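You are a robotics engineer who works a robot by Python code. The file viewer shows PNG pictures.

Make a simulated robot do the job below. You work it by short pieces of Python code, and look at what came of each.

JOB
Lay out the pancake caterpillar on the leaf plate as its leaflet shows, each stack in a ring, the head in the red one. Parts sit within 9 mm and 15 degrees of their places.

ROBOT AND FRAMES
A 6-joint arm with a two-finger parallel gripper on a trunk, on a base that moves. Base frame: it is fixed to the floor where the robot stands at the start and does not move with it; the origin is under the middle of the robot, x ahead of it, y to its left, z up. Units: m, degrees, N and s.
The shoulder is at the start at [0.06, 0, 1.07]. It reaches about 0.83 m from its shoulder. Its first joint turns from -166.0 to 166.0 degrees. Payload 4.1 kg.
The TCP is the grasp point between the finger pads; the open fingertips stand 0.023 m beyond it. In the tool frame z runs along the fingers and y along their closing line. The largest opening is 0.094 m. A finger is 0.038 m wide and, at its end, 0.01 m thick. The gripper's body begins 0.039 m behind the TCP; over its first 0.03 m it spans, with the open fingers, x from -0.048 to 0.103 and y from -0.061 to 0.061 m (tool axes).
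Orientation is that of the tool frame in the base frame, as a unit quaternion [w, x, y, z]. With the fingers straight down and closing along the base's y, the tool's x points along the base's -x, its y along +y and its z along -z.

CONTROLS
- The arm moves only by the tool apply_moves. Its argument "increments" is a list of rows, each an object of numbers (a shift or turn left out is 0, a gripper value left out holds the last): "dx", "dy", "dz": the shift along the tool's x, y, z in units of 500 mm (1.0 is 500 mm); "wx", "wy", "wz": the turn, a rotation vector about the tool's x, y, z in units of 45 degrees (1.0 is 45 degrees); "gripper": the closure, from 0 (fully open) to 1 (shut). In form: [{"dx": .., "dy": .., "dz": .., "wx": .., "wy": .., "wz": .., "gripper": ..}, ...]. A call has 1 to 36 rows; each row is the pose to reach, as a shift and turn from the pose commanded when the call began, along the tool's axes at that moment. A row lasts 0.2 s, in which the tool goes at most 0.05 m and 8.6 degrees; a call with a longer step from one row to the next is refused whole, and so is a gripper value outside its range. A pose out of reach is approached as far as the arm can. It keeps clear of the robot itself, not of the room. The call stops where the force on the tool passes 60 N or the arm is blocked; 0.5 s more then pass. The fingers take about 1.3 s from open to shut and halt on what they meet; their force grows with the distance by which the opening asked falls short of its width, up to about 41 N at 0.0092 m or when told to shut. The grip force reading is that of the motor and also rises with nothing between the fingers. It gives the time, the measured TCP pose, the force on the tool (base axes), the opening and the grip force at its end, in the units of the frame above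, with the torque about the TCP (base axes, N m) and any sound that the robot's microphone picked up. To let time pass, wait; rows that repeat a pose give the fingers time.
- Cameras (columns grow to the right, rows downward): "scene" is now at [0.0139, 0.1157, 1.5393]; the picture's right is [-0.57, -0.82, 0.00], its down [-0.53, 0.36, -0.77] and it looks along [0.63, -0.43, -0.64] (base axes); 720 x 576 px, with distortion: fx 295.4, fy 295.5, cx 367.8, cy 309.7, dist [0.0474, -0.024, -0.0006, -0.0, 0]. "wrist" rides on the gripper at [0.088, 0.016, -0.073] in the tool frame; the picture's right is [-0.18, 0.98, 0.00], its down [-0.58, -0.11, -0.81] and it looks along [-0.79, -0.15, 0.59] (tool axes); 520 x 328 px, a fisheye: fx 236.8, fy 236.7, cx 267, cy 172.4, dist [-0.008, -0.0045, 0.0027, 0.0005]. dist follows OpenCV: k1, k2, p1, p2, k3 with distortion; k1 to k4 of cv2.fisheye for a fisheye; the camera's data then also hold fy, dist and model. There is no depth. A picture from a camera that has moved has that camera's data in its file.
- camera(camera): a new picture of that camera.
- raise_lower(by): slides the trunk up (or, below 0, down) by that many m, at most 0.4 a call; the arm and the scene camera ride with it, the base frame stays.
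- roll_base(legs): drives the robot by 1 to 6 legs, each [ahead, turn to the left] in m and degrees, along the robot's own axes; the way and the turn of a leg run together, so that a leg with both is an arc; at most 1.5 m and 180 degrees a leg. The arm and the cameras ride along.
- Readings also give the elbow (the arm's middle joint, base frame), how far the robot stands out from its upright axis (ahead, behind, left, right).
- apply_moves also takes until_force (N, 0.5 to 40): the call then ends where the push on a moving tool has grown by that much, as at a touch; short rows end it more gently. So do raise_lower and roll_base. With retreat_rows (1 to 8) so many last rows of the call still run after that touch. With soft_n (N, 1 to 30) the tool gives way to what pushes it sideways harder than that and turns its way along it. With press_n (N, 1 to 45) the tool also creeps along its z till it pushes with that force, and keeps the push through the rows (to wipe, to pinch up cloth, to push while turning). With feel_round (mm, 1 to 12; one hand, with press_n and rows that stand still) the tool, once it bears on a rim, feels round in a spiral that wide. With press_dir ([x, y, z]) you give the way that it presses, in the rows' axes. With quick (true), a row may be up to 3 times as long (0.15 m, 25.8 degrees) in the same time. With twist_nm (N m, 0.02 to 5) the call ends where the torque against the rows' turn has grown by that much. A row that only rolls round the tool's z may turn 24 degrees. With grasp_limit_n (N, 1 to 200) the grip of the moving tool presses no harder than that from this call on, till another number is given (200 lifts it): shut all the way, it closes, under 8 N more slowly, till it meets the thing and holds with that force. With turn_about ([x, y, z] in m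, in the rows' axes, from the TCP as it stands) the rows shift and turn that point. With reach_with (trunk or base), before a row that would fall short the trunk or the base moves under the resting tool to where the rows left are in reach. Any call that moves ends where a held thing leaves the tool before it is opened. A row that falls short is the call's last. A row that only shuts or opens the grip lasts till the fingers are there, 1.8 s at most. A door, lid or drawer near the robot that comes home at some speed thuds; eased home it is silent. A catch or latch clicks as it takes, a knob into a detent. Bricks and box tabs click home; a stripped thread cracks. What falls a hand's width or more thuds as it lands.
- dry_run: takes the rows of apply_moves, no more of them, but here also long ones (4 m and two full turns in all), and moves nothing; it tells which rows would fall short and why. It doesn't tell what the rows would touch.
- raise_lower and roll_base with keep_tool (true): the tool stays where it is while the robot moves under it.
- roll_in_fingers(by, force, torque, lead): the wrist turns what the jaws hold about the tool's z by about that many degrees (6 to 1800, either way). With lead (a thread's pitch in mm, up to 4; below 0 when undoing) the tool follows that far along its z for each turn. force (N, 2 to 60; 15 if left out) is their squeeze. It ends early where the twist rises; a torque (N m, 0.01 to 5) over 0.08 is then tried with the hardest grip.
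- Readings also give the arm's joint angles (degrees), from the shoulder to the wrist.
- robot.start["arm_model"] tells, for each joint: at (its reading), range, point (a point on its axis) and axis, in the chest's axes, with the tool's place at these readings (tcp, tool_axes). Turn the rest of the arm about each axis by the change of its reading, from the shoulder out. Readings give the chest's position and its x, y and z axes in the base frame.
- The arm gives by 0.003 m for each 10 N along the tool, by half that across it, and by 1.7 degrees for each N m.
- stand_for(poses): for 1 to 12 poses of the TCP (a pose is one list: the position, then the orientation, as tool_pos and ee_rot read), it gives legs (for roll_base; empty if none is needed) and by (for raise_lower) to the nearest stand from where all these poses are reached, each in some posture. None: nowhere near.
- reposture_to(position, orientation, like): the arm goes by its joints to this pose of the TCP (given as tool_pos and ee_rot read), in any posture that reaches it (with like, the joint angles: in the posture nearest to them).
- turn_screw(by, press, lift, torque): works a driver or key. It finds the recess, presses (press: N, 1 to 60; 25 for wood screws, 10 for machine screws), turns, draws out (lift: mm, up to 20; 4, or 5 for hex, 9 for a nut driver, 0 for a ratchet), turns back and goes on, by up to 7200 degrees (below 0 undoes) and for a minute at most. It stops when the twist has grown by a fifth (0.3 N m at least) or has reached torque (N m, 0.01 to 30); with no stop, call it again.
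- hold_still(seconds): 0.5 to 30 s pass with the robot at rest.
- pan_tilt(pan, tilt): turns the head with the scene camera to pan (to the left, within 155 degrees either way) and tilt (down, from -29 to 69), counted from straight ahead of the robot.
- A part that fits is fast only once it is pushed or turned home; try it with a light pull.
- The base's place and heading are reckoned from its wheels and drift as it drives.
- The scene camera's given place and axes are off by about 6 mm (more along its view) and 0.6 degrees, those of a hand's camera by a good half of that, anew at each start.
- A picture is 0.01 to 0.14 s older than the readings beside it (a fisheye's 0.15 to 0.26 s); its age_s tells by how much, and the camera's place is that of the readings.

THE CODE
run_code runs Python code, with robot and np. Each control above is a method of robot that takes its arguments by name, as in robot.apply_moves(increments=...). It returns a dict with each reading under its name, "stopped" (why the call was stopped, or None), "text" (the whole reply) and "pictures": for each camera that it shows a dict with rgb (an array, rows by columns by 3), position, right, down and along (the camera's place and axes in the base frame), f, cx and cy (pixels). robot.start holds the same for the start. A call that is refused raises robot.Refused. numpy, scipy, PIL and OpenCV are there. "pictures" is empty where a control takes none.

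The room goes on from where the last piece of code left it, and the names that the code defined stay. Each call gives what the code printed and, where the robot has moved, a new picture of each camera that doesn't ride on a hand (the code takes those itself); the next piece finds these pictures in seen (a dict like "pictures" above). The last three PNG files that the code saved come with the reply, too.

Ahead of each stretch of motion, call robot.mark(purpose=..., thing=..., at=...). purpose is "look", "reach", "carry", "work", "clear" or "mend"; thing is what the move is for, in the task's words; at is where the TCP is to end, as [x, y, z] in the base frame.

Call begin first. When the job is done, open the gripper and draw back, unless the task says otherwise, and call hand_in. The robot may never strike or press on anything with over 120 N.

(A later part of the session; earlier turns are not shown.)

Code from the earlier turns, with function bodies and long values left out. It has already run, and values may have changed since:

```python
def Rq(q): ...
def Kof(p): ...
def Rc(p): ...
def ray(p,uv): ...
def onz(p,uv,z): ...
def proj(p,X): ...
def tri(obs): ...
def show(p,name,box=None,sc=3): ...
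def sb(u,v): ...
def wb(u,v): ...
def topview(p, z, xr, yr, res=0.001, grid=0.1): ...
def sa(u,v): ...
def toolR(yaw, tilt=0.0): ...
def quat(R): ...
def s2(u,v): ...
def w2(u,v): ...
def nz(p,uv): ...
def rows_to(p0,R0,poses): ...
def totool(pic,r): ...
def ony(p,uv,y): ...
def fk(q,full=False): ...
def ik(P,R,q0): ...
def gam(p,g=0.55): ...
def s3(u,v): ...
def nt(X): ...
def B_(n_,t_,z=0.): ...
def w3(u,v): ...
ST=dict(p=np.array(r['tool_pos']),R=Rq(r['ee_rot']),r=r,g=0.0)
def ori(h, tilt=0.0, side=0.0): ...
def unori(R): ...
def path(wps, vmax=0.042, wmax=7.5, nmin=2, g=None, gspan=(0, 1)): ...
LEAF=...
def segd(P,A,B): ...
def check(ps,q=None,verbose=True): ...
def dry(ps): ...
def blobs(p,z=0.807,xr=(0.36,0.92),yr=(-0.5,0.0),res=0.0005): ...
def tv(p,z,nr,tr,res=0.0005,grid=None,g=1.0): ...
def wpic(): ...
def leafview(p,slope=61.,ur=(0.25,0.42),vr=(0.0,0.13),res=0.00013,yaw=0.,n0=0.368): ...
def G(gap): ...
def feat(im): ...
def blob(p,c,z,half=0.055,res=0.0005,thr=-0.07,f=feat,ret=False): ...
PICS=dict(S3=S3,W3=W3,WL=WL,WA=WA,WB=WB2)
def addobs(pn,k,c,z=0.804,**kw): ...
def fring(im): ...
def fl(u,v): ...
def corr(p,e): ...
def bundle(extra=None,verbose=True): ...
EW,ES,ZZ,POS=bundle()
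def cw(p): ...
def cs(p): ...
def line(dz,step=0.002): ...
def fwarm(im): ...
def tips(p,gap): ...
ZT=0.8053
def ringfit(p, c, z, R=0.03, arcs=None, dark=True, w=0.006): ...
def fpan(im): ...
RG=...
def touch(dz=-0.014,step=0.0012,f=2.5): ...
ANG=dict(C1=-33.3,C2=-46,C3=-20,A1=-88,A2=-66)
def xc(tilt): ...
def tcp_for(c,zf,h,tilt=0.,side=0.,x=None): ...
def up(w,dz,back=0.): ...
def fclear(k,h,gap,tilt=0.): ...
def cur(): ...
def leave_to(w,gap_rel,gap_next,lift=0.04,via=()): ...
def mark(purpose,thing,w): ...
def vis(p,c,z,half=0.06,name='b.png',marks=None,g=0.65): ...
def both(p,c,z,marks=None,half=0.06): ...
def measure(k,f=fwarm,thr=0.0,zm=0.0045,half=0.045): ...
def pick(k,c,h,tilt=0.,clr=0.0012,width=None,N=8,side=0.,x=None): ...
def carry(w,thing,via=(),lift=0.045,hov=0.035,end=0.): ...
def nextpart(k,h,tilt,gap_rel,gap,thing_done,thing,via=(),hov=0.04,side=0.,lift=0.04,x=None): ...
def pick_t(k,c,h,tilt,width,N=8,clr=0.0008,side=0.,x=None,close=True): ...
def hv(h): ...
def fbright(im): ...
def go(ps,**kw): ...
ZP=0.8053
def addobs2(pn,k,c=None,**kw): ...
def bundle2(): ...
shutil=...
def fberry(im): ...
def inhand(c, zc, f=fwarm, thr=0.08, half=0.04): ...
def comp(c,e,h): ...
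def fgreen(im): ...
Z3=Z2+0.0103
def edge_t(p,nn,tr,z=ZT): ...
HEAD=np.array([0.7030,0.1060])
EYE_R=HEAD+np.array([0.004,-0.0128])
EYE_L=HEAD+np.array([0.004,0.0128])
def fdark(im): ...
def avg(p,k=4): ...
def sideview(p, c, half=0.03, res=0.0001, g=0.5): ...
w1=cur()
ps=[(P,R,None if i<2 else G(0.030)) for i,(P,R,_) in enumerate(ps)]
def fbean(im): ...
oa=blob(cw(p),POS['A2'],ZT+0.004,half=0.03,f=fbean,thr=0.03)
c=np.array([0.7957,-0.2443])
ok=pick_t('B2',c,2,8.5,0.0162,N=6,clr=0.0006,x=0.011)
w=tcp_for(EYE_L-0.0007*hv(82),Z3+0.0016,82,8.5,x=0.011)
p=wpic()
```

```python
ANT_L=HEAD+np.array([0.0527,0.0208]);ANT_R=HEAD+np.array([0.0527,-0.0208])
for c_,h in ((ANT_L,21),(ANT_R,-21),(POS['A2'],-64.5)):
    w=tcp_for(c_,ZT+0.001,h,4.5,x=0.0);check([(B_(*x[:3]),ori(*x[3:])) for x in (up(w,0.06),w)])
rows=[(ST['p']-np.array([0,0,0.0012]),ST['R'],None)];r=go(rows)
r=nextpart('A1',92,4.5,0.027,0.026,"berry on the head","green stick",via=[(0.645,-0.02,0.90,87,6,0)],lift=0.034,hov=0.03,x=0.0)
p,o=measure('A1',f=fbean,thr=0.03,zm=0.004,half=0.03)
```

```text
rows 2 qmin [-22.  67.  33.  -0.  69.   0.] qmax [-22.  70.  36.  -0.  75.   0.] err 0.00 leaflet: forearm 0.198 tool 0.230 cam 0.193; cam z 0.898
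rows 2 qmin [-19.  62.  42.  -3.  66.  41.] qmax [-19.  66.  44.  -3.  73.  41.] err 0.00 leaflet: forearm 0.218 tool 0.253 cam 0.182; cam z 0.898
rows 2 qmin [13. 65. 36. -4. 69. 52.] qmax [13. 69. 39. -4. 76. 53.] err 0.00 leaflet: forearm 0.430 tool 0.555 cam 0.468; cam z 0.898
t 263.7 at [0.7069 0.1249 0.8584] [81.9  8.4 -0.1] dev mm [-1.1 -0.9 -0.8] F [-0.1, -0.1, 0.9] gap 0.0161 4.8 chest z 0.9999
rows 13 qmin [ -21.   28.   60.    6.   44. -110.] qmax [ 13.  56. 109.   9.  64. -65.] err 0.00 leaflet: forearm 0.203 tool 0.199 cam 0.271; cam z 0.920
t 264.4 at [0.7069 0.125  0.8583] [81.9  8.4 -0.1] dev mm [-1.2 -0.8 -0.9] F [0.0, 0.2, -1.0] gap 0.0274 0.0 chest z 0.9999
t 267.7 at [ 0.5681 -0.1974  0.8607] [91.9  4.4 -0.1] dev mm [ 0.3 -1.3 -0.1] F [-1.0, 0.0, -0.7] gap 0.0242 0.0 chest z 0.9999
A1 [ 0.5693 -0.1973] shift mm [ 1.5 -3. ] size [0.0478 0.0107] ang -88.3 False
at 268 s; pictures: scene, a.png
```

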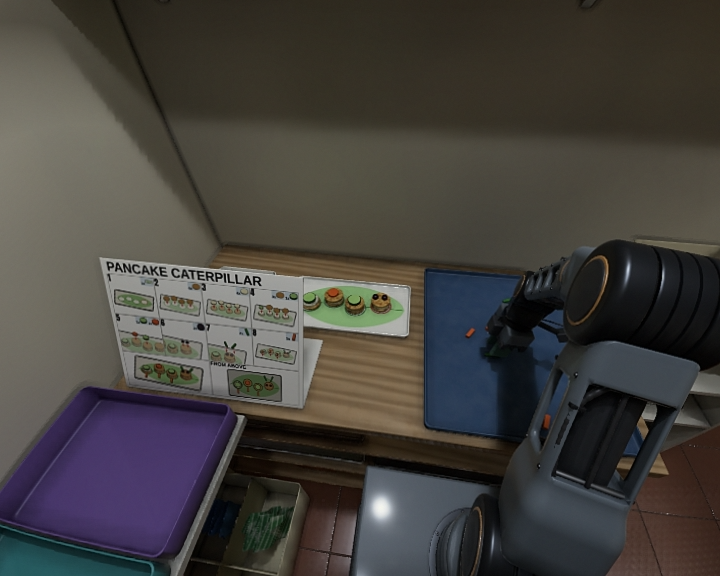

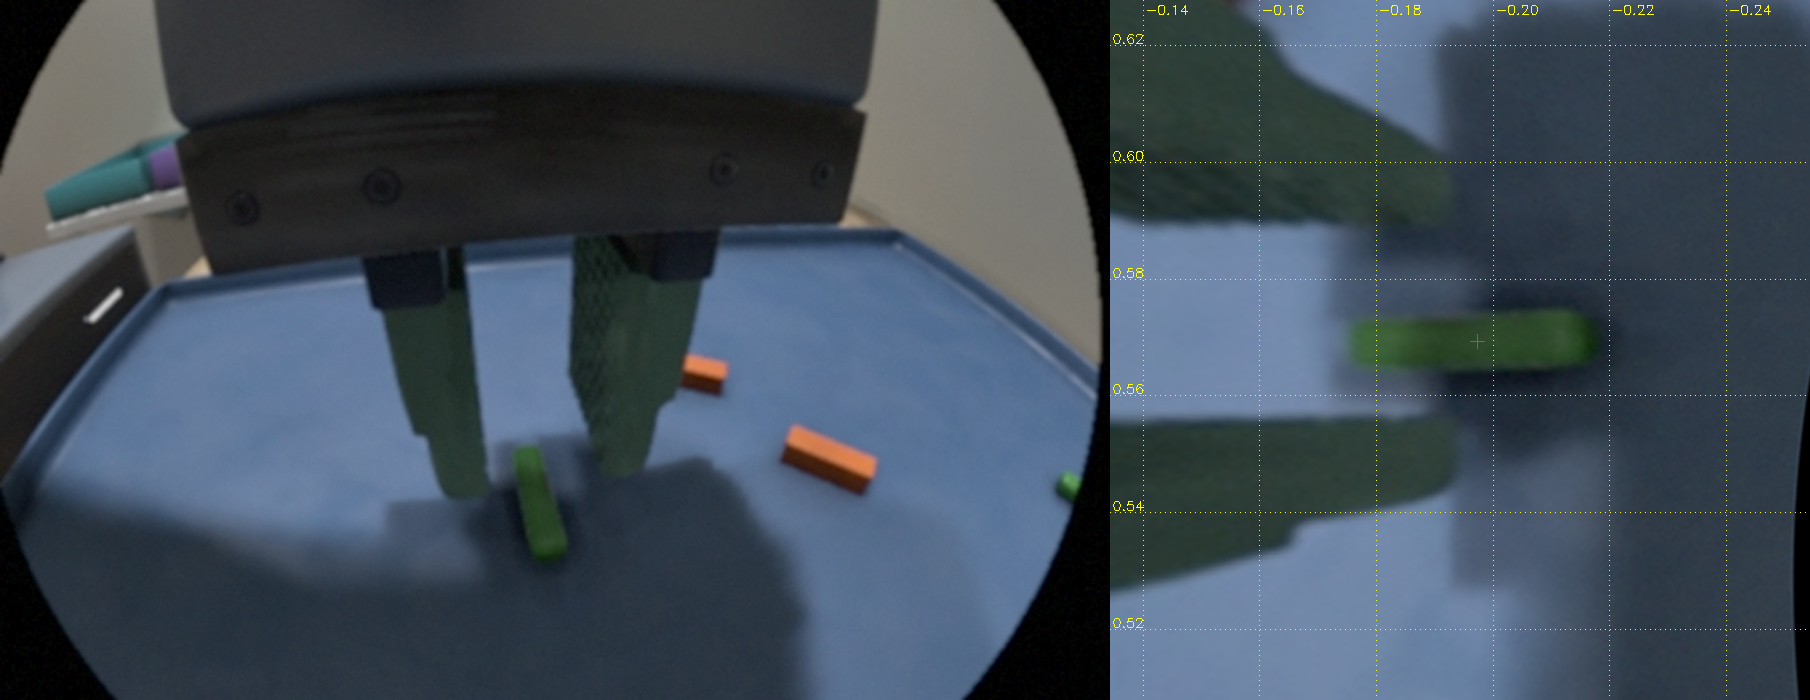

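```python
PICS['WA1']=p
for k in('C2',): print(k,blob(cw(p),POS[k],ZT+0.005,half=0.03,f=fwarm,thr=0.1))
c=np.array([0.5691,-0.1962])
ok=pick('A1',c,91.7,4.5,width=0.008,clr=0.0004,N=6,x=0.0)
p=wpic();both(p,c,ZT+0.004,[c],half=0.04);shutil.copy('a.png','b.png')
if ok:
    w=tcp_for(ANT_L,ZP+0.0012,21,4.5,x=0.0)
    r=carry(w,"green stick to the left feeler's place",via=[(0.69,-0.02,0.90,52,4.5,0)],lift=0.045,hov=0.055,end=0.003)
    p=wpic();both(p,ANT_L,ZP+0.006,[ANT_L,ANT_R],half=0.05)
```

```text
C2 {'c': array([ 0.663 , -0.2038]), 'd': array([0.0362, 0.0217]), 'ang': np.float64(-46.62018468658525), 'edge': np.False_}
t 270.3 at [ 0.5686 -0.1981  0.8307] [91.9  4.6  0.2] dev mm [-0.6 -0.1  0.7] F [-0.3, -0.2, 0.3] gap 0.0087 8.4 chest z 0.9999
rows 19 qmin [ -22.   27.   34.   -0.   42. -110.] qmax [ 13.  70. 109.   6.  75.   0.] err 0.00 leaflet: forearm 0.197 tool 0.230 cam 0.195; cam z 0.902
t 274.5 at [0.7541 0.1265 0.8324] [21.1  4.7 -0.1] dev mm [ 0.1  0.4 -1.4] F [-0.3, -0.1, -0.4] gap 0.0087 8.2 chest z 0.9999
at 275 s; pictures: scene, b.png, a.png
```

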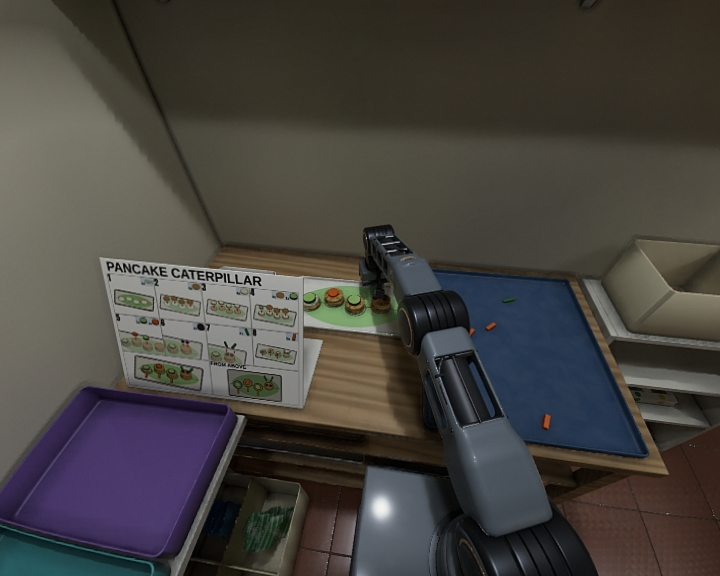

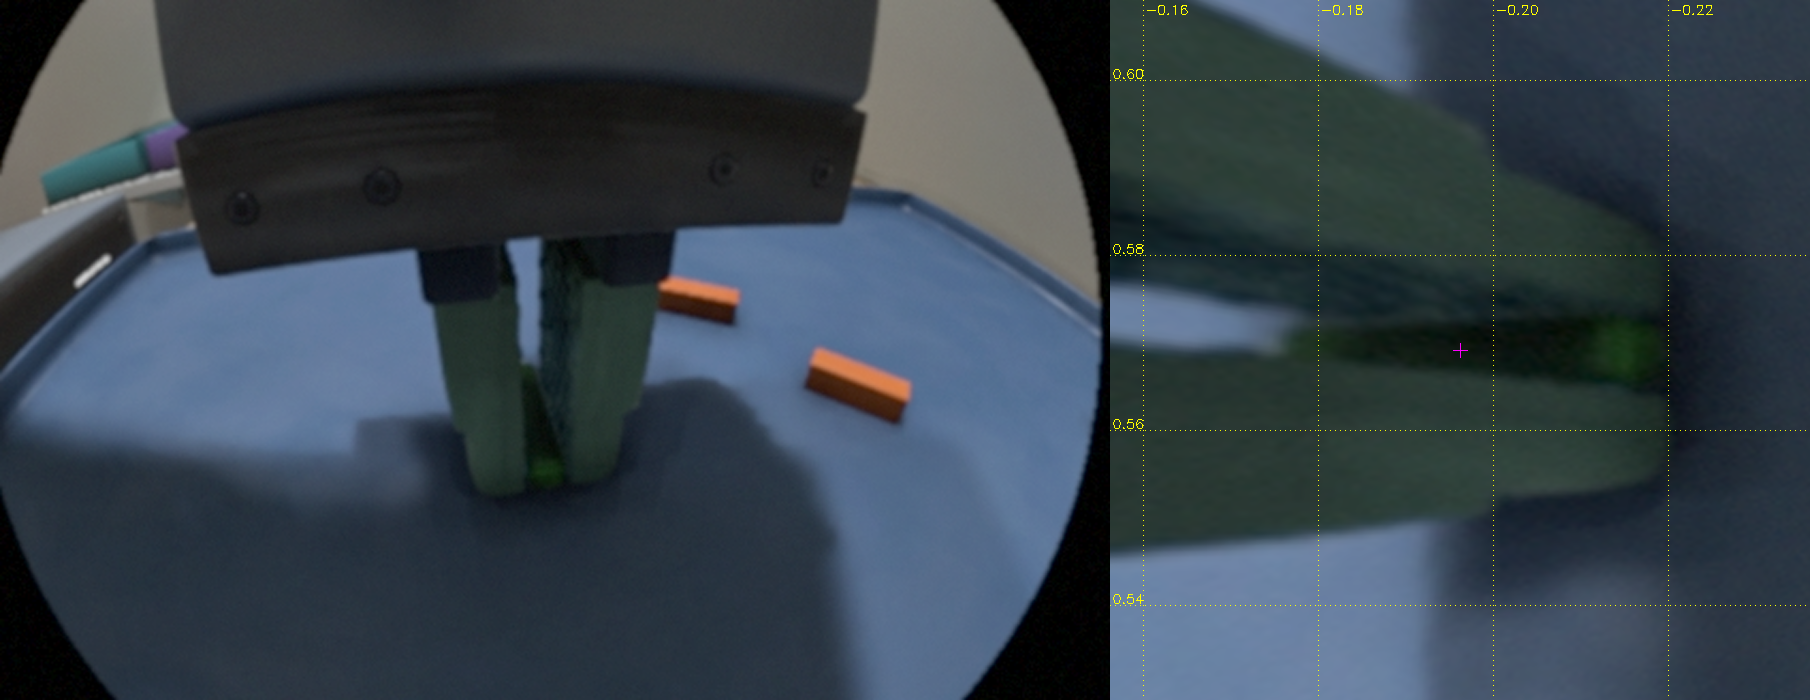

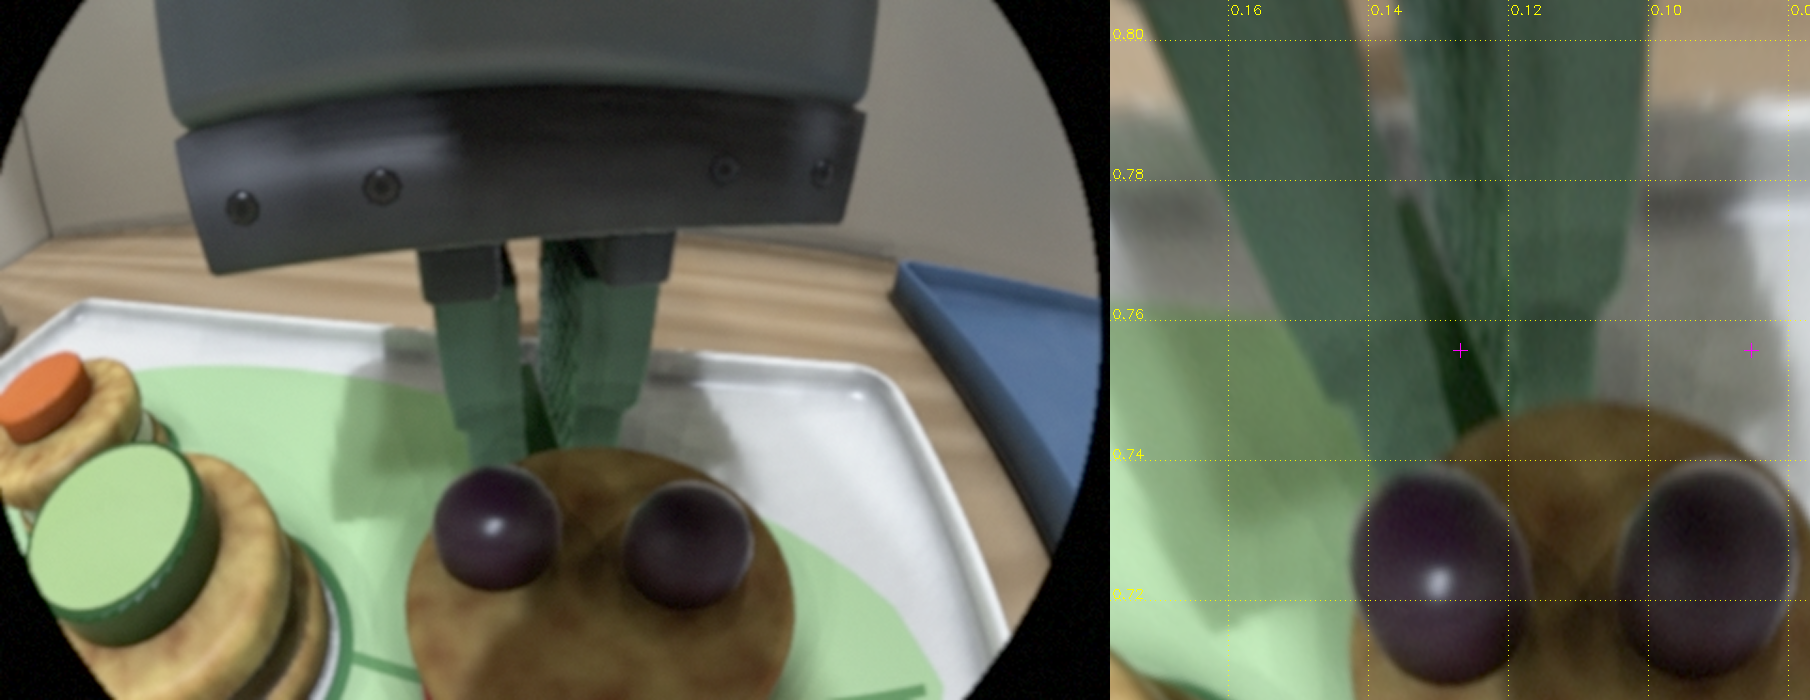

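```python
r=touch(-0.006,0.001,2.2)
r=nextpart('A2',-64.5,4.5,0.016,0.026,"green stick as left feeler","green stick",via=[(0.765,-0.06,0.895,-22,4.5,0)],lift=0.055,hov=0.03,x=0.0)
p,o=measure('A2',f=fbean,thr=0.03,zm=0.004,half=0.03)
```

```text
STOP stopped in row 6: the force on the tool changed by as much as was asked; the commanded pose now lies on the row's line, as far along as the tool got 
t 276.3 at [0.754  0.1264 0.8304] [21.   4.6 -0.2] dev mm [0. 0. 0.] F [0.5, 0.6, 0.6] gap 0.0087 8.5 chest z 0.9999
rows 16 qmin [-22.  56.  35.  -4.  67.   0.] qmax [13. 71. 53. -0. 73. 53.] err 0.00 leaflet: forearm 0.197 tool 0.230 cam 0.193; cam z 0.898
t 277.1 at [0.7539 0.1265 0.8302] [21.   4.6 -0.3] dev mm [-0.1  0.2 -0.2] F [-0.5, -0.2, -0.4] gap 0.0165 0.1 chest z 0.9999
t 280.5 at [ 0.7712 -0.2676  0.8618] [-64.7   4.3  -0.1] dev mm [-0.8 -0.8  1. ] F [-0.1, 0.4, 0.6] gap 0.0261 0.1 chest z 0.9999
A2 [ 0.7745 -0.2713] shift mm [ 1.7 -2.9] size [0.0467 0.0109] ang -67.2 False
at 280 s; pictures: scene, a.png
```

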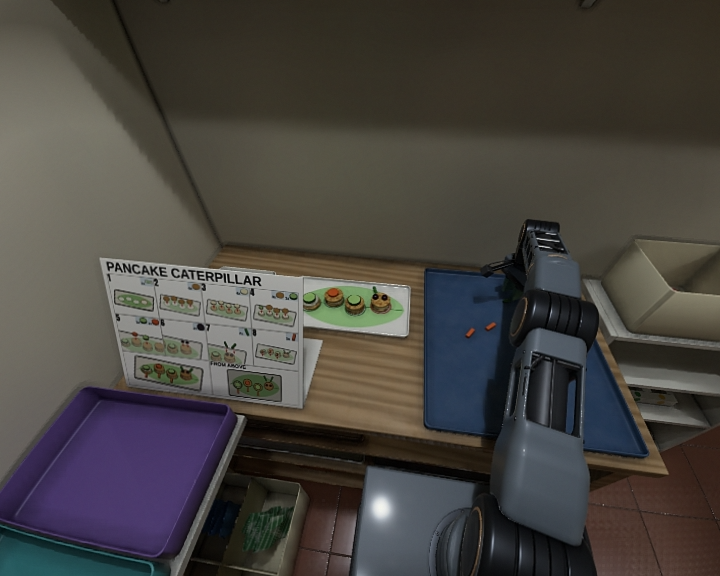

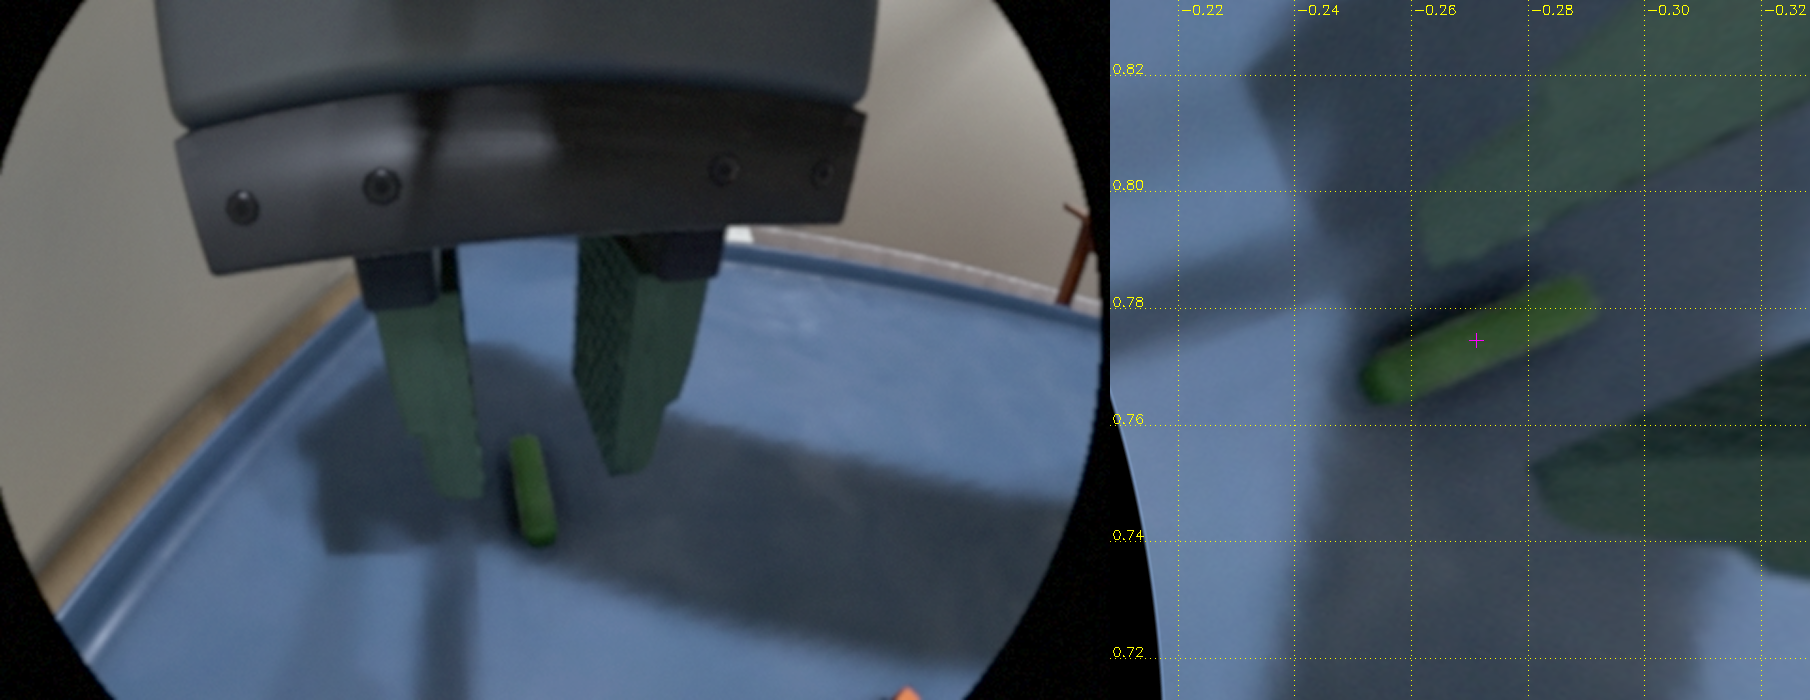

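```python
import inspect
print(cur(), ST['g'], ANT_R, ANT_L)
```

```text
[  0.7717  -0.2671   0.8612 -64.5      4.5      0.    ] 0.7234042553191489 [0.7557 0.0852] [0.7557 0.1268]
at 280 s; pictures: none, as the robot has not moved
```

```python
c=np.array([0.774,-0.2703])
ok=pick('A2',c,-66.5,4.5,width=0.008,clr=0.0004,N=6,x=0.0)
print(ok,ST['r']['finger_gap'],ST['r']['stopped'],ST['r']['wrist_force'])
p=wpic()
from PIL import Image
Image.fromarray(p['rgb']).resize((1040,656),Image.LANCZOS).save('a.png')
```

```text
t 283.3 at [ 0.7727 -0.267   0.8287] [-66.6   4.8   0.1] dev mm [-0.6  1.6 -1.3] F [-0.8, 0.0, 0.1] gap 0.0079 13.6 chest z 0.9999
True 0.0079 None [-0.8, 0.0, 0.1]
at 283 s; pictures: scene, a.png
```

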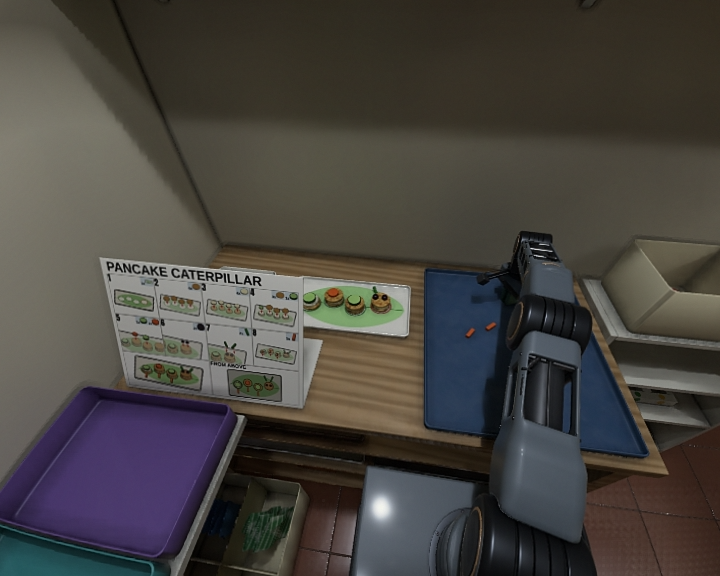

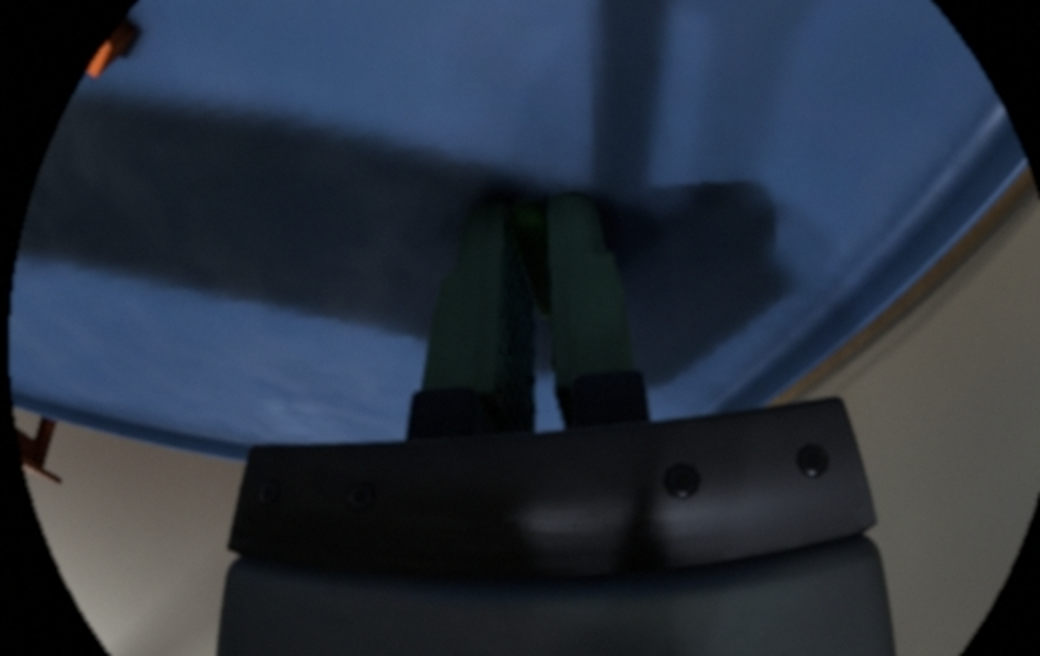

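```python
w=tcp_for(ANT_R,ZP+0.0012,-21,4.5,x=0.0);print(w)
r=carry(w,'green stick (right feeler)',via=[(0.765,-0.08,0.895,-42,4.5,0)],lift=0.045,hov=0.055,end=0.003)
p=wpic()
Image.fromarray(p['rgb']).resize((1040,656),Image.LANCZOS).save('a.png')
```

```text
[  0.754    0.0858   0.8308 -21.       4.5      0.    ]
rows 18 qmin [-19.  56.  36.  -4.  66.  41.] qmax [13. 69. 52. -3. 74. 55.] err 0.00 leaflet: forearm 0.218 tool 0.253 cam 0.183; cam z 0.902
t 287.2 at [0.754  0.0858 0.8325] [-21.1   4.6   0.1] dev mm [-0.  -0.  -1.3] F [0.5, 0.1, 0.7] gap 0.0079 13.3 chest z 0.9999
at 287 s; pictures: scene, a.png
```

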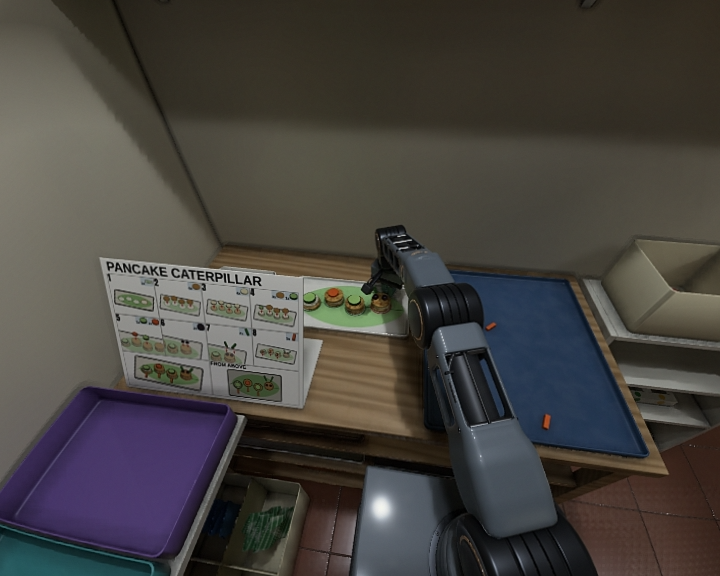

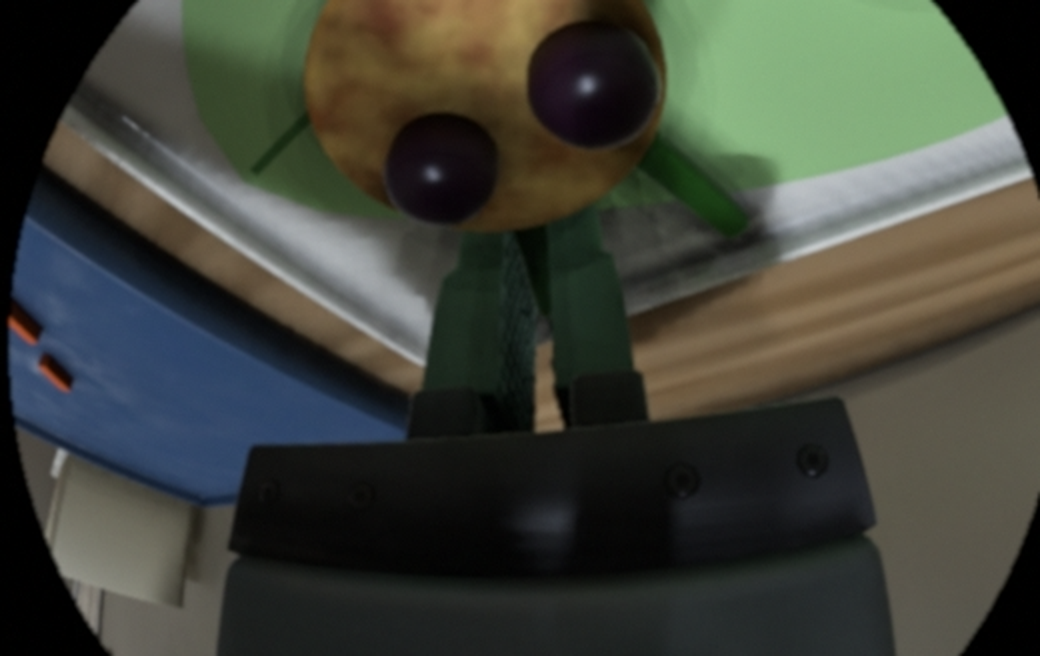

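```python
r=touch(-0.006,0.001,2.2)
print(r['stopped'],cur())
print(LEAF.shape, LEAF.min(0),LEAF.max(0))
LEG={1:np.array([0.633,0.3135]),2:np.array([0.6557,0.2455]),3:np.array([0.634,0.1785])}
for k in (1,2,3):
  for h,tilt,side in [(0,0,0),(0,-8,0),(0,8,0),(0,0,10),(0,0,20),(0,-8,15),(0,-15,15),(0,-8,25)]:
    w=tcp_for(LEG[k],ZP+0.0012,h,tilt,side,0.0)
    print(k,h,tilt,side,end=' ')
    check([(B_(*up(w,dz)[:3]),ori(*w[3:])) for dz in (0.06,0.06,0.06,0.03,0)][1:]*1, q=check([(B_(*up(w,0.06)[:3]),ori(*w[3:]))]*3,verbose=False))
print(POS.keys(), {k:(POS[k],ANG.get(k)) for k in ('C1','C2','C3')})
```

```text
STOP stopped in row 6: the force on the tool changed by as much as was asked; the commanded pose now lies on the row's line, as far along as the tool got 
t 289.1 at [0.7531 0.0855 0.83  ] [-21.1   4.6   0.1] dev mm [0. 0. 0.] F [0.5, -0.4, 0.6] gap 0.0079 12.7 chest z 0.9999
stopped in row 6: the force on the tool changed by as much as was asked; the commanded pose now lies on the row's line, as far along as the tool got [  0.754    0.0858   0.83   -21.       4.5      0.    ]
(188, 3) [0.368 0.245 0.8  ] [0.56  0.45  1.075]
1 0 0 0 rows 4 qmin [-41.  72.  23.  -0.  77.  41.] qmax [-41.  75.  29.  -0.  85.  41.] err 0.00 leaflet: forearm 0.025 tool 0.104 cam 0.076; cam z 0.904
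1 0 -8 0 rows 4 qmin [-40.  78.  13.   5.  89.  39.] qmax [-40.  83.  13.   5.  93.  40.] err 13.86 leaflet: forearm 0.040 tool 0.107 cam 0.082; cam z 0.919
1 0 8 0 rows 4 qmin [-43.  61.  43.  -6.  63.  45.] qmax [-43.  66.  46.  -6.  69.  45.] err 0.00 leaflet: forearm 0.010 tool 0.089 cam 0.071; cam z 0.894
1 0 0 10 rows 4 qmin [-39.  61.  45.   8.  62.  35.] qmax [-39.  65.  47.   9.  68.  36.] err 0.00 leaflet: forearm 0.046 tool 0.102 cam 0.075; cam z 0.906
1 0 0 20 rows 4 qmin [-36.  56.  56.  19.  52.  25.] qmax [-36.  61.  57.  21.  57.  27.] err 0.00 leaflet: forearm 0.069 tool 0.099 cam 0.064; cam z 0.904
1 0 -8 15 rows 4 qmin [-36.  66.  36.  17.  70.  29.] qmax [-36.  70.  39.  18.  76.  31.] err 0.00 leaflet: forearm 0.071 tool 0.103 cam 0.081; cam z 0.919
1 0 -15 15 rows 4 qmin [-35.  78.  13.  21.  87.  31.] qmax [-35.  84.  13.  21.  92.  33.] err 4.77 leaflet: forearm 0.082 tool 0.106 cam 0.089; cam z 0.929
1 0 -8 25 rows 4 qmin [-34.  60.  49.  28.  61.  18.] qmax [-34.  65.  50.  29.  66.  21.] err 0.00 leaflet: forearm 0.093 tool 0.101 cam 0.068; cam z 0.915
2 0 0 0 rows 4 qmin [-35.  60.  46.  -0.  68.  35.] qmax [-35.  65.  48.  -0.  74.  35.] err 0.00 leaflet: forearm 0.079 tool 0.100 cam 0.060; cam z 0.904
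2 0 -8 0 rows 4 qmin [-34.  71.  25.   4.  83.  33.] qmax [-34.  74.  30.   4.  90.  33.] err 0.00 leaflet: forearm 0.092 tool 0.104 cam 0.080; cam z 0.919
2 0 8 0 rows 4 qmin [-37.  54.  58.  -6.  56.  39.] qmax [-37.  59.  59.  -5.  62.  40.] err 0.00 leaflet: forearm 0.066 tool 0.098 cam 0.045; cam z 0.894
2 0 0 10 rows 4 qmin [-33.  55.  56.   9.  58.  27.] qmax [-33.  60.  58.  10.  64.  29.] err 0.00 leaflet: forearm 0.103 tool 0.100 cam 0.059; cam z 0.906
2 0 0 20 rows 4 qmin [-30.  51.  64.  21.  50.  16.] qmax [-30.  57.  65.  23.  56.  19.] err 0.00 leaflet: forearm 0.128 tool 0.100 cam 0.060; cam z 0.904
2 0 -8 15 rows 4 qmin [-30.  59.  48.  18.  67.  21.] qmax [-30.  64.  50.  18.  73.  23.] err 0.00 leaflet: forearm 0.127 tool 0.104 cam 0.079; cam z 0.919
2 0 -15 15 rows 4 qmin [-29.  68.  33.  20.  80.  22.] qmax [-29.  72.  35.  20.  86.  24.] err 0.00 leaflet: forearm 0.135 tool 0.107 cam 0.096; cam z 0.929
2 0 -8 25 rows 4 qmin [-27.  56.  57.  29.  61.  10.] qmax [-27.  61.  58.  30.  66.  14.] err 0.00 leaflet: forearm 0.150 tool 0.104 cam 0.082; cam z 0.915
3 0 0 0 rows 4 qmin [-31.  47.  71.  -0.  56.  31.] qmax [-31.  52.  72.  -0.  63.  31.] err 0.00 leaflet: forearm 0.117 tool 0.104 cam 0.065; cam z 0.904
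3 0 -8 0 rows 4 qmin [-30.  52.  61.   4.  68.  28.] qmax [-30.  57.  63.   4.  74.  28.] err 0.00 leaflet: forearm 0.129 tool 0.107 cam 0.078; cam z 0.919
3 0 8 0 rows 4 qmin [-32.  42.  79.  -6.  46.  35.] qmax [-32.  48.  80.  -5.  53.  36.] err 0.00 leaflet: forearm 0.104 tool 0.102 cam 0.056; cam z 0.894
3 0 0 10 rows 4 qmin [-28.  44.  76.  11.  49.  20.] qmax [-28.  49.  78.  12.  56.  22.] err 0.00 leaflet: forearm 0.144 tool 0.106 cam 0.080; cam z 0.906
3 0 0 20 rows 4 qmin [-25.  42.  82.  24.  45.   6.] qmax [-25.  48.  82.  26.  51.  10.] err 0.00 leaflet: forearm 0.172 tool 0.109 cam 0.094; cam z 0.904
3 0 -8 15 rows 4 qmin [-25.  47.  71.  19.  58.  13.] qmax [-25.  53.  72.  20.  65.  15.] err 0.00 leaflet: forearm 0.168 tool 0.110 cam 0.099; cam z 0.919
3 0 -15 15 rows 4 qmin [-24.  52.  62.  20.  69.  13.] qmax [-24.  57.  63.  21.  75.  15.] err 0.00 leaflet: forearm 0.175 tool 0.113 cam 0.112; cam z 0.929
3 0 -8 25 rows 4 qmin [-22.  46.  75.  30.  55.   1.] qmax [-22.  52.  76.  32.  61.   5.] err 0.00 leaflet: forearm 0.193 tool 0.112 cam 0.114; cam z 0.915
dict_keys(['A1', 'A2', 'C1', 'C2', 'C3', 'G1', 'G2', 'P1', 'P2', 'P3', 'P4', 'P5', 'P6', 'P7', 'R2', 'R3', 'R4', 'T', 'W1', 'W2', 'W3', 'W4', 'B1', 'B2']) {'C1': (array([ 0.632 , -0.1452]), -33.3), 'C2': (array([ 0.6625, -0.2025]), -46), 'C3': (array([ 0.4106, -0.2829]), -20)}
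at 289 s; pictures: scene
```

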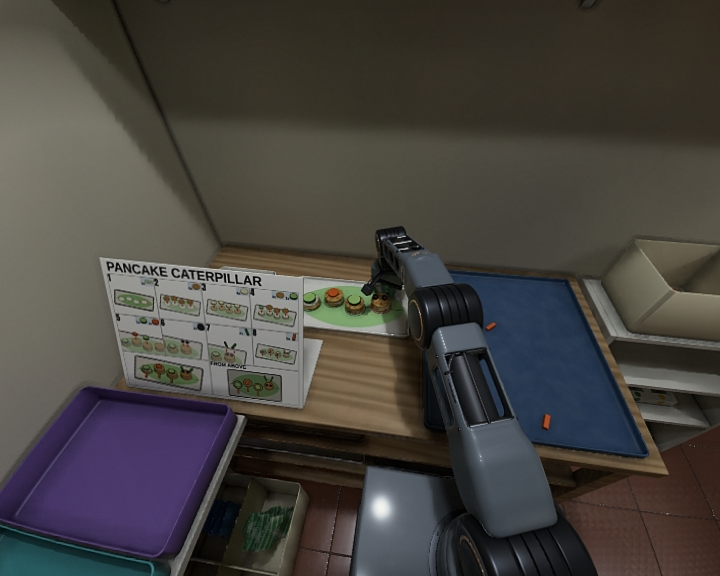

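```python
r=nextpart('C1',-33.3,-3,0.016,0.028,'green stick (right feeler)','carrot stick (leg)',via=[(0.70,-0.03,0.89,-27,1,0)],hov=0.035,lift=0.055,x=-0.004)
p,o=measure('C1',f=fwarm,thr=0.1,zm=0.005,half=0.03)
```

```text
rows 11 qmin [-19.  36.  43.  -3.  52.  28.] qmax [ 4. 67. 94.  2. 70. 41.] err 0.00 leaflet: forearm 0.218 tool 0.253 cam 0.182; cam z 0.898
t 289.6 at [0.753  0.0856 0.83  ] [-21.1   4.6   0.1] dev mm [-1.  -0.2  0. ] F [-0.2, 0.4, 0.7] gap 0.0161 0.1 chest z 0.9999
t 292.1 at [ 0.6309 -0.1451  0.8647] [-33.1  -2.9   0.2] dev mm [ 1.3 -1.4 -0.7] F [-0.1, -0.2, -0.5] gap 0.0283 0.0 chest z 0.9999
C1 [ 0.6308 -0.1444] shift mm [-1.1  0.8] size [0.0411 0.013 ] ang -34.9 False
at 292 s; pictures: scene, a.png
```

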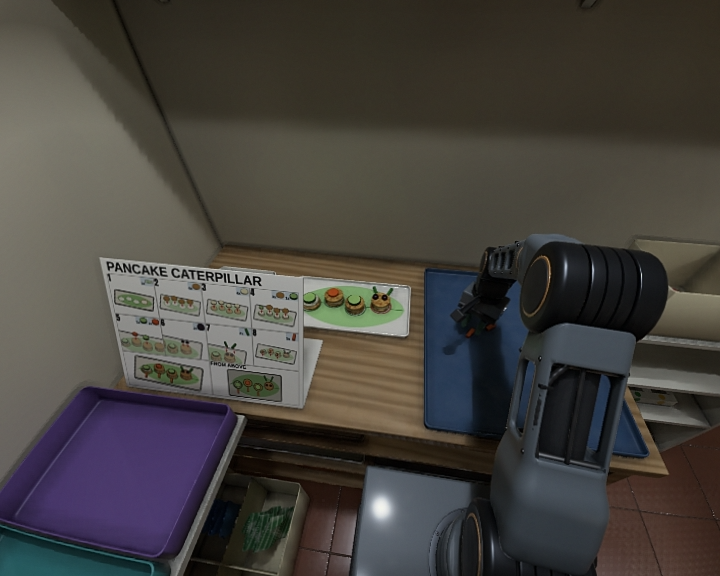

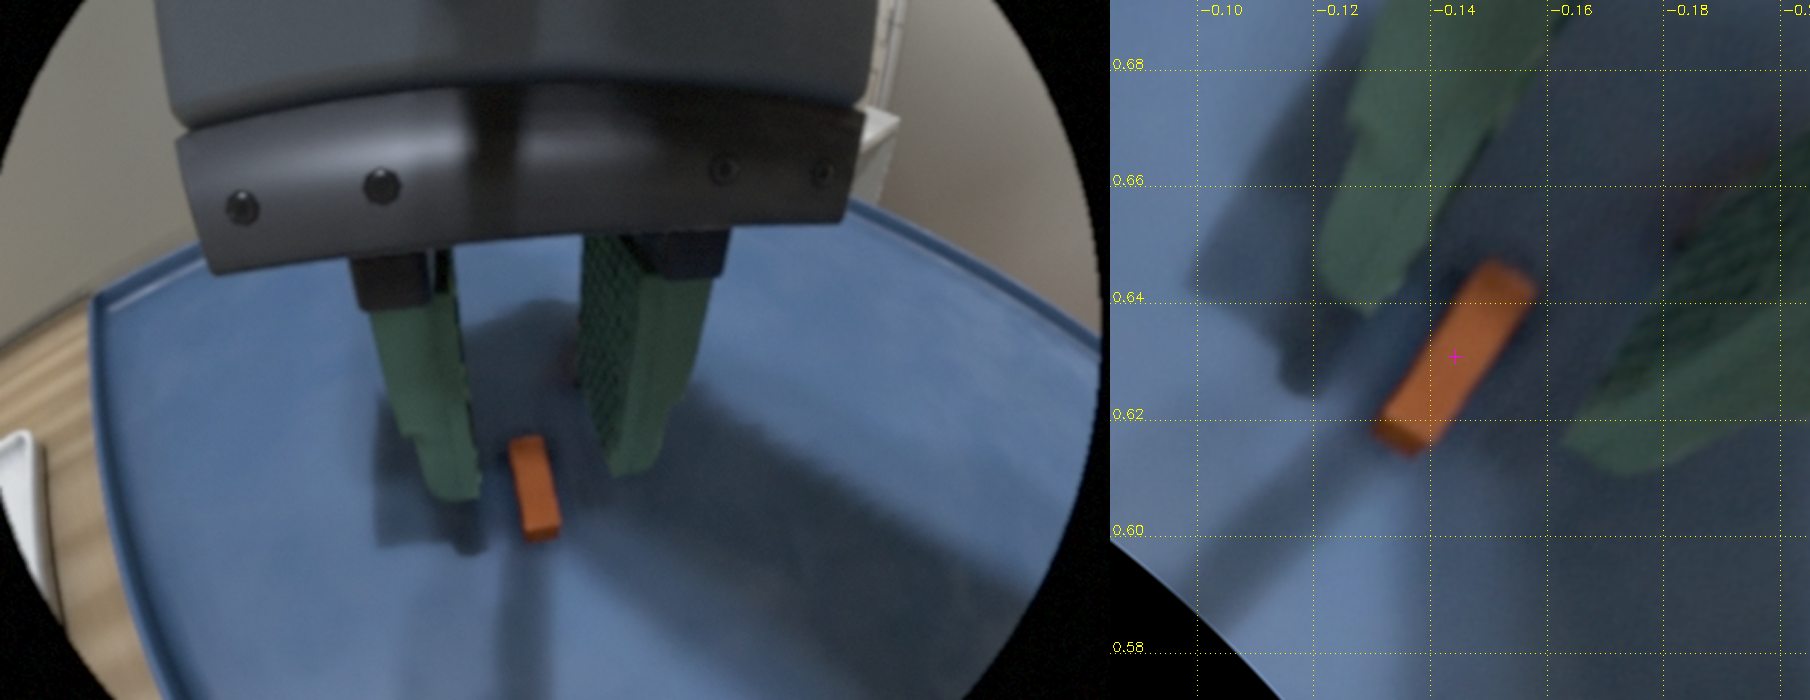

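```python
c=np.array([0.6308,-0.1444])
ok=pick('C1',c,-34.2,-3,width=0.011,clr=0.001,N=6,x=-0.004)
print(ok,ST['r']['finger_gap'],ST['r']['stopped'],ST['r']['wrist_force'])
p=wpic()
Image.fromarray(p['rgb'][::-1,::-1]).resize((1040,656),Image.LANCZOS).save('a.png')
def tcp_side(c,zf,h,tilt,side,x,gap):
    R=ori(h,tilt,side)
    off=nt(R@np.array([x,0,0.0215]))[0]
    low=min((R@np.array([sx*0.018,sy*(gap/2+0.010),0.023]))[2] for sx in(1,-1) for sy in (1,-1))
    return np.array([c[0]-off[0],c[1]-off[1],zf-low,h,tilt,side])
w=tcp_side(LEG[1],ZP+0.0008,0,-3,19,-0.004,0.017);print(w)
via=[(0.63,0.06,0.895,-17,-3,7),(0.63,0.24,0.89,-3,-3,17)]
ps=path([up(cur(),0.045)]+via+[up(w,0.035),w]);check(ps);print(dry(ps))
```

```text
t 297.5 at [ 0.6267 -0.1431  0.83  ] [-34.2  -3.1  -0. ] dev mm [-1.8 -0.3 -0.2] F [0.5, -0.7, 1.1] gap 0.0086 21.1 chest z 0.9999
True 0.0086 None [0.5, -0.7, 1.1]
[ 0.6301  0.3064  0.8347  0.     -3.     19.    ]
rows 15 qmin [-36.  33.  54.   2.  50.  24.] qmax [ 4. 62. 95. 20. 60. 29.] err 0.00 leaflet: forearm 0.070 tool 0.099 cam 0.068; cam z 0.915
every row is in reach
None
at 298 s; pictures: scene, a.png
```

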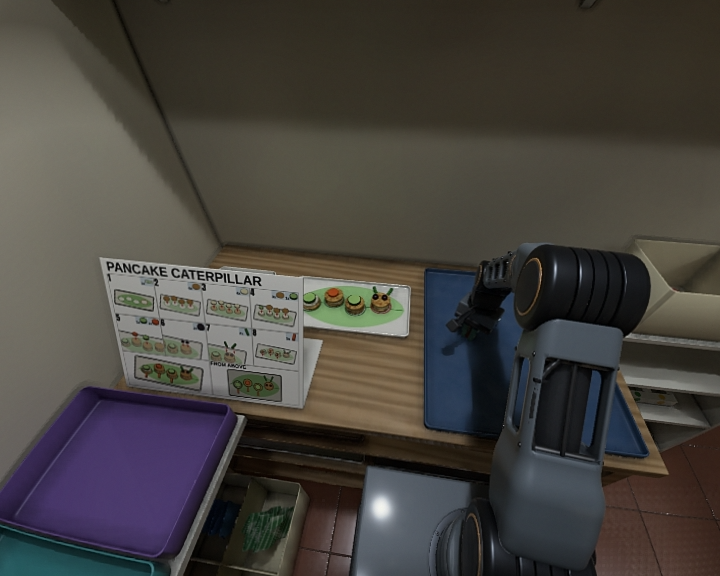

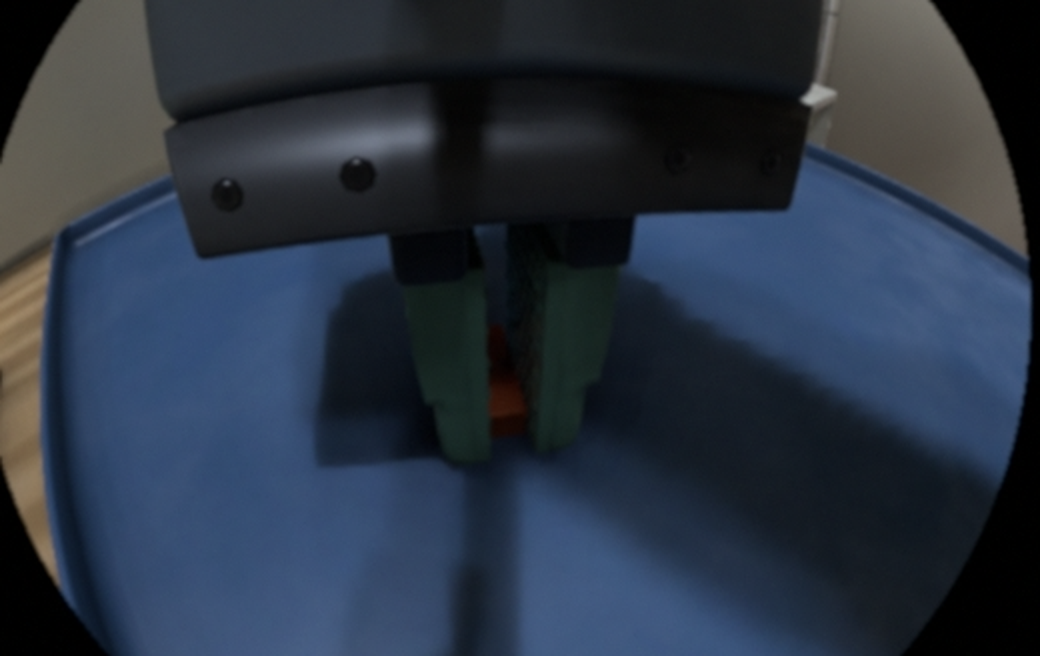

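```python
cam=cw(p)
im=tv(cam,ZT,(0.59,0.67),(-0.185,-0.105),0.0001,0.01,0.6) if True else None
print(type(im))
try:
    im.save('a.png')
except Exception as e:
    Image.fromarray(im).save('a.png')
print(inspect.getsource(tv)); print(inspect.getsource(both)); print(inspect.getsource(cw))
```

```text
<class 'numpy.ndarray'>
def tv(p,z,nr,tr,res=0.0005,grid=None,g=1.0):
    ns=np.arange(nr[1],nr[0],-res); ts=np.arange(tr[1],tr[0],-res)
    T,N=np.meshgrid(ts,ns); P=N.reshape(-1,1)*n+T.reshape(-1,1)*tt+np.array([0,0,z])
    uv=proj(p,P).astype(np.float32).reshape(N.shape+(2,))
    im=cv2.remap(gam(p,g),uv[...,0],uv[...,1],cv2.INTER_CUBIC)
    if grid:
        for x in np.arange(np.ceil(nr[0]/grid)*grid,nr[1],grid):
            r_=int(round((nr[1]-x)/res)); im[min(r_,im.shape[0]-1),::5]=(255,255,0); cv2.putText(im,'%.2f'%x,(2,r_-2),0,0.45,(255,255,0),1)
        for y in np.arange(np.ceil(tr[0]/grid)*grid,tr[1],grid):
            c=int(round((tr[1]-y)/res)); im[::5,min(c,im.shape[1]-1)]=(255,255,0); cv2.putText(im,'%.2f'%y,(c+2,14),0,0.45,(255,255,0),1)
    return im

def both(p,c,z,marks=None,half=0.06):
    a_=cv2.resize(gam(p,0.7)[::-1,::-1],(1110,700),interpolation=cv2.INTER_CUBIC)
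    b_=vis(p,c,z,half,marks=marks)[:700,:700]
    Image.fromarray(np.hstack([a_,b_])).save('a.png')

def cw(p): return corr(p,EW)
at 298 s; pictures: a.png
```

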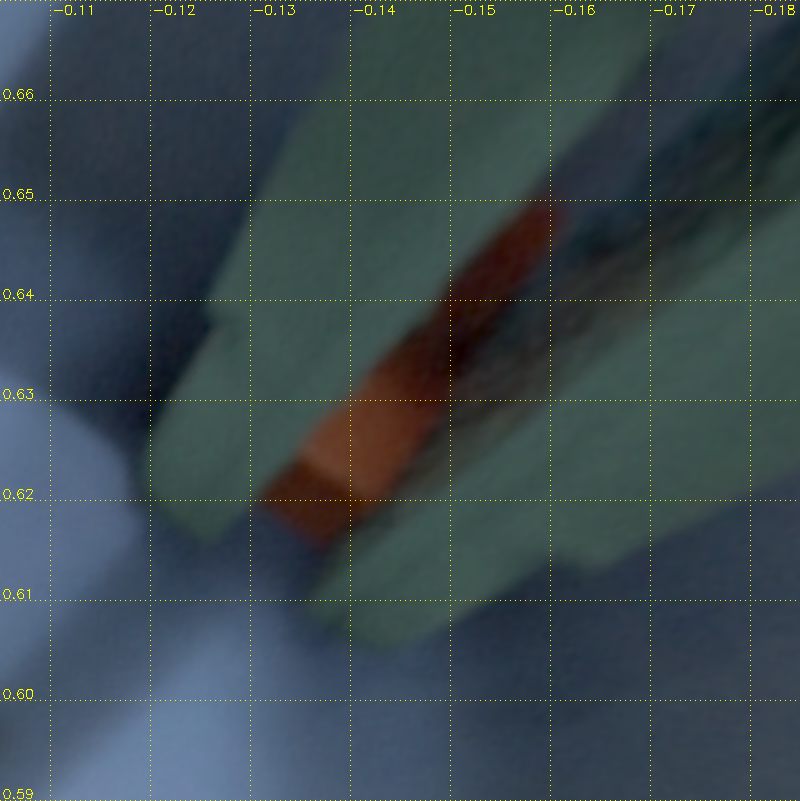

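```python
w=tcp_side(LEG[1],ZP+0.0008,0,-3,20,-0.004,0.016);print(w)
via=[(0.63,0.06,0.895,-17,-3,7),(0.63,0.24,0.89,-3,-3,18)]
r=carry(w,'carrot stick (leg at the tail)',via=via,lift=0.045,hov=0.035,end=0.002)
p=wpic();both(p,LEG[1]+np.array([0.02,0]),ZP+0.004,[LEG[1],RG['R1']] if isinstance(RG,dict) else [LEG[1]])
```

```text
[ 0.6301  0.3061  0.8347  0.     -3.     20.    ]
rows 19 qmin [-36.  33.  54.   2.  50.  23.] qmax [ 4. 61. 95. 22. 59. 29.] err 0.00 leaflet: forearm 0.071 tool 0.100 cam 0.067; cam z 0.917
t 301.7 at [0.6318 0.3062 0.8359] [ 0.2 -3.1 19.9] dev mm [ 1.7  0.1 -0.8] F [0.0, 0.1, 0.0] gap 0.0085 20.9 chest z 0.9999
at 302 s; pictures: scene, a.png
```

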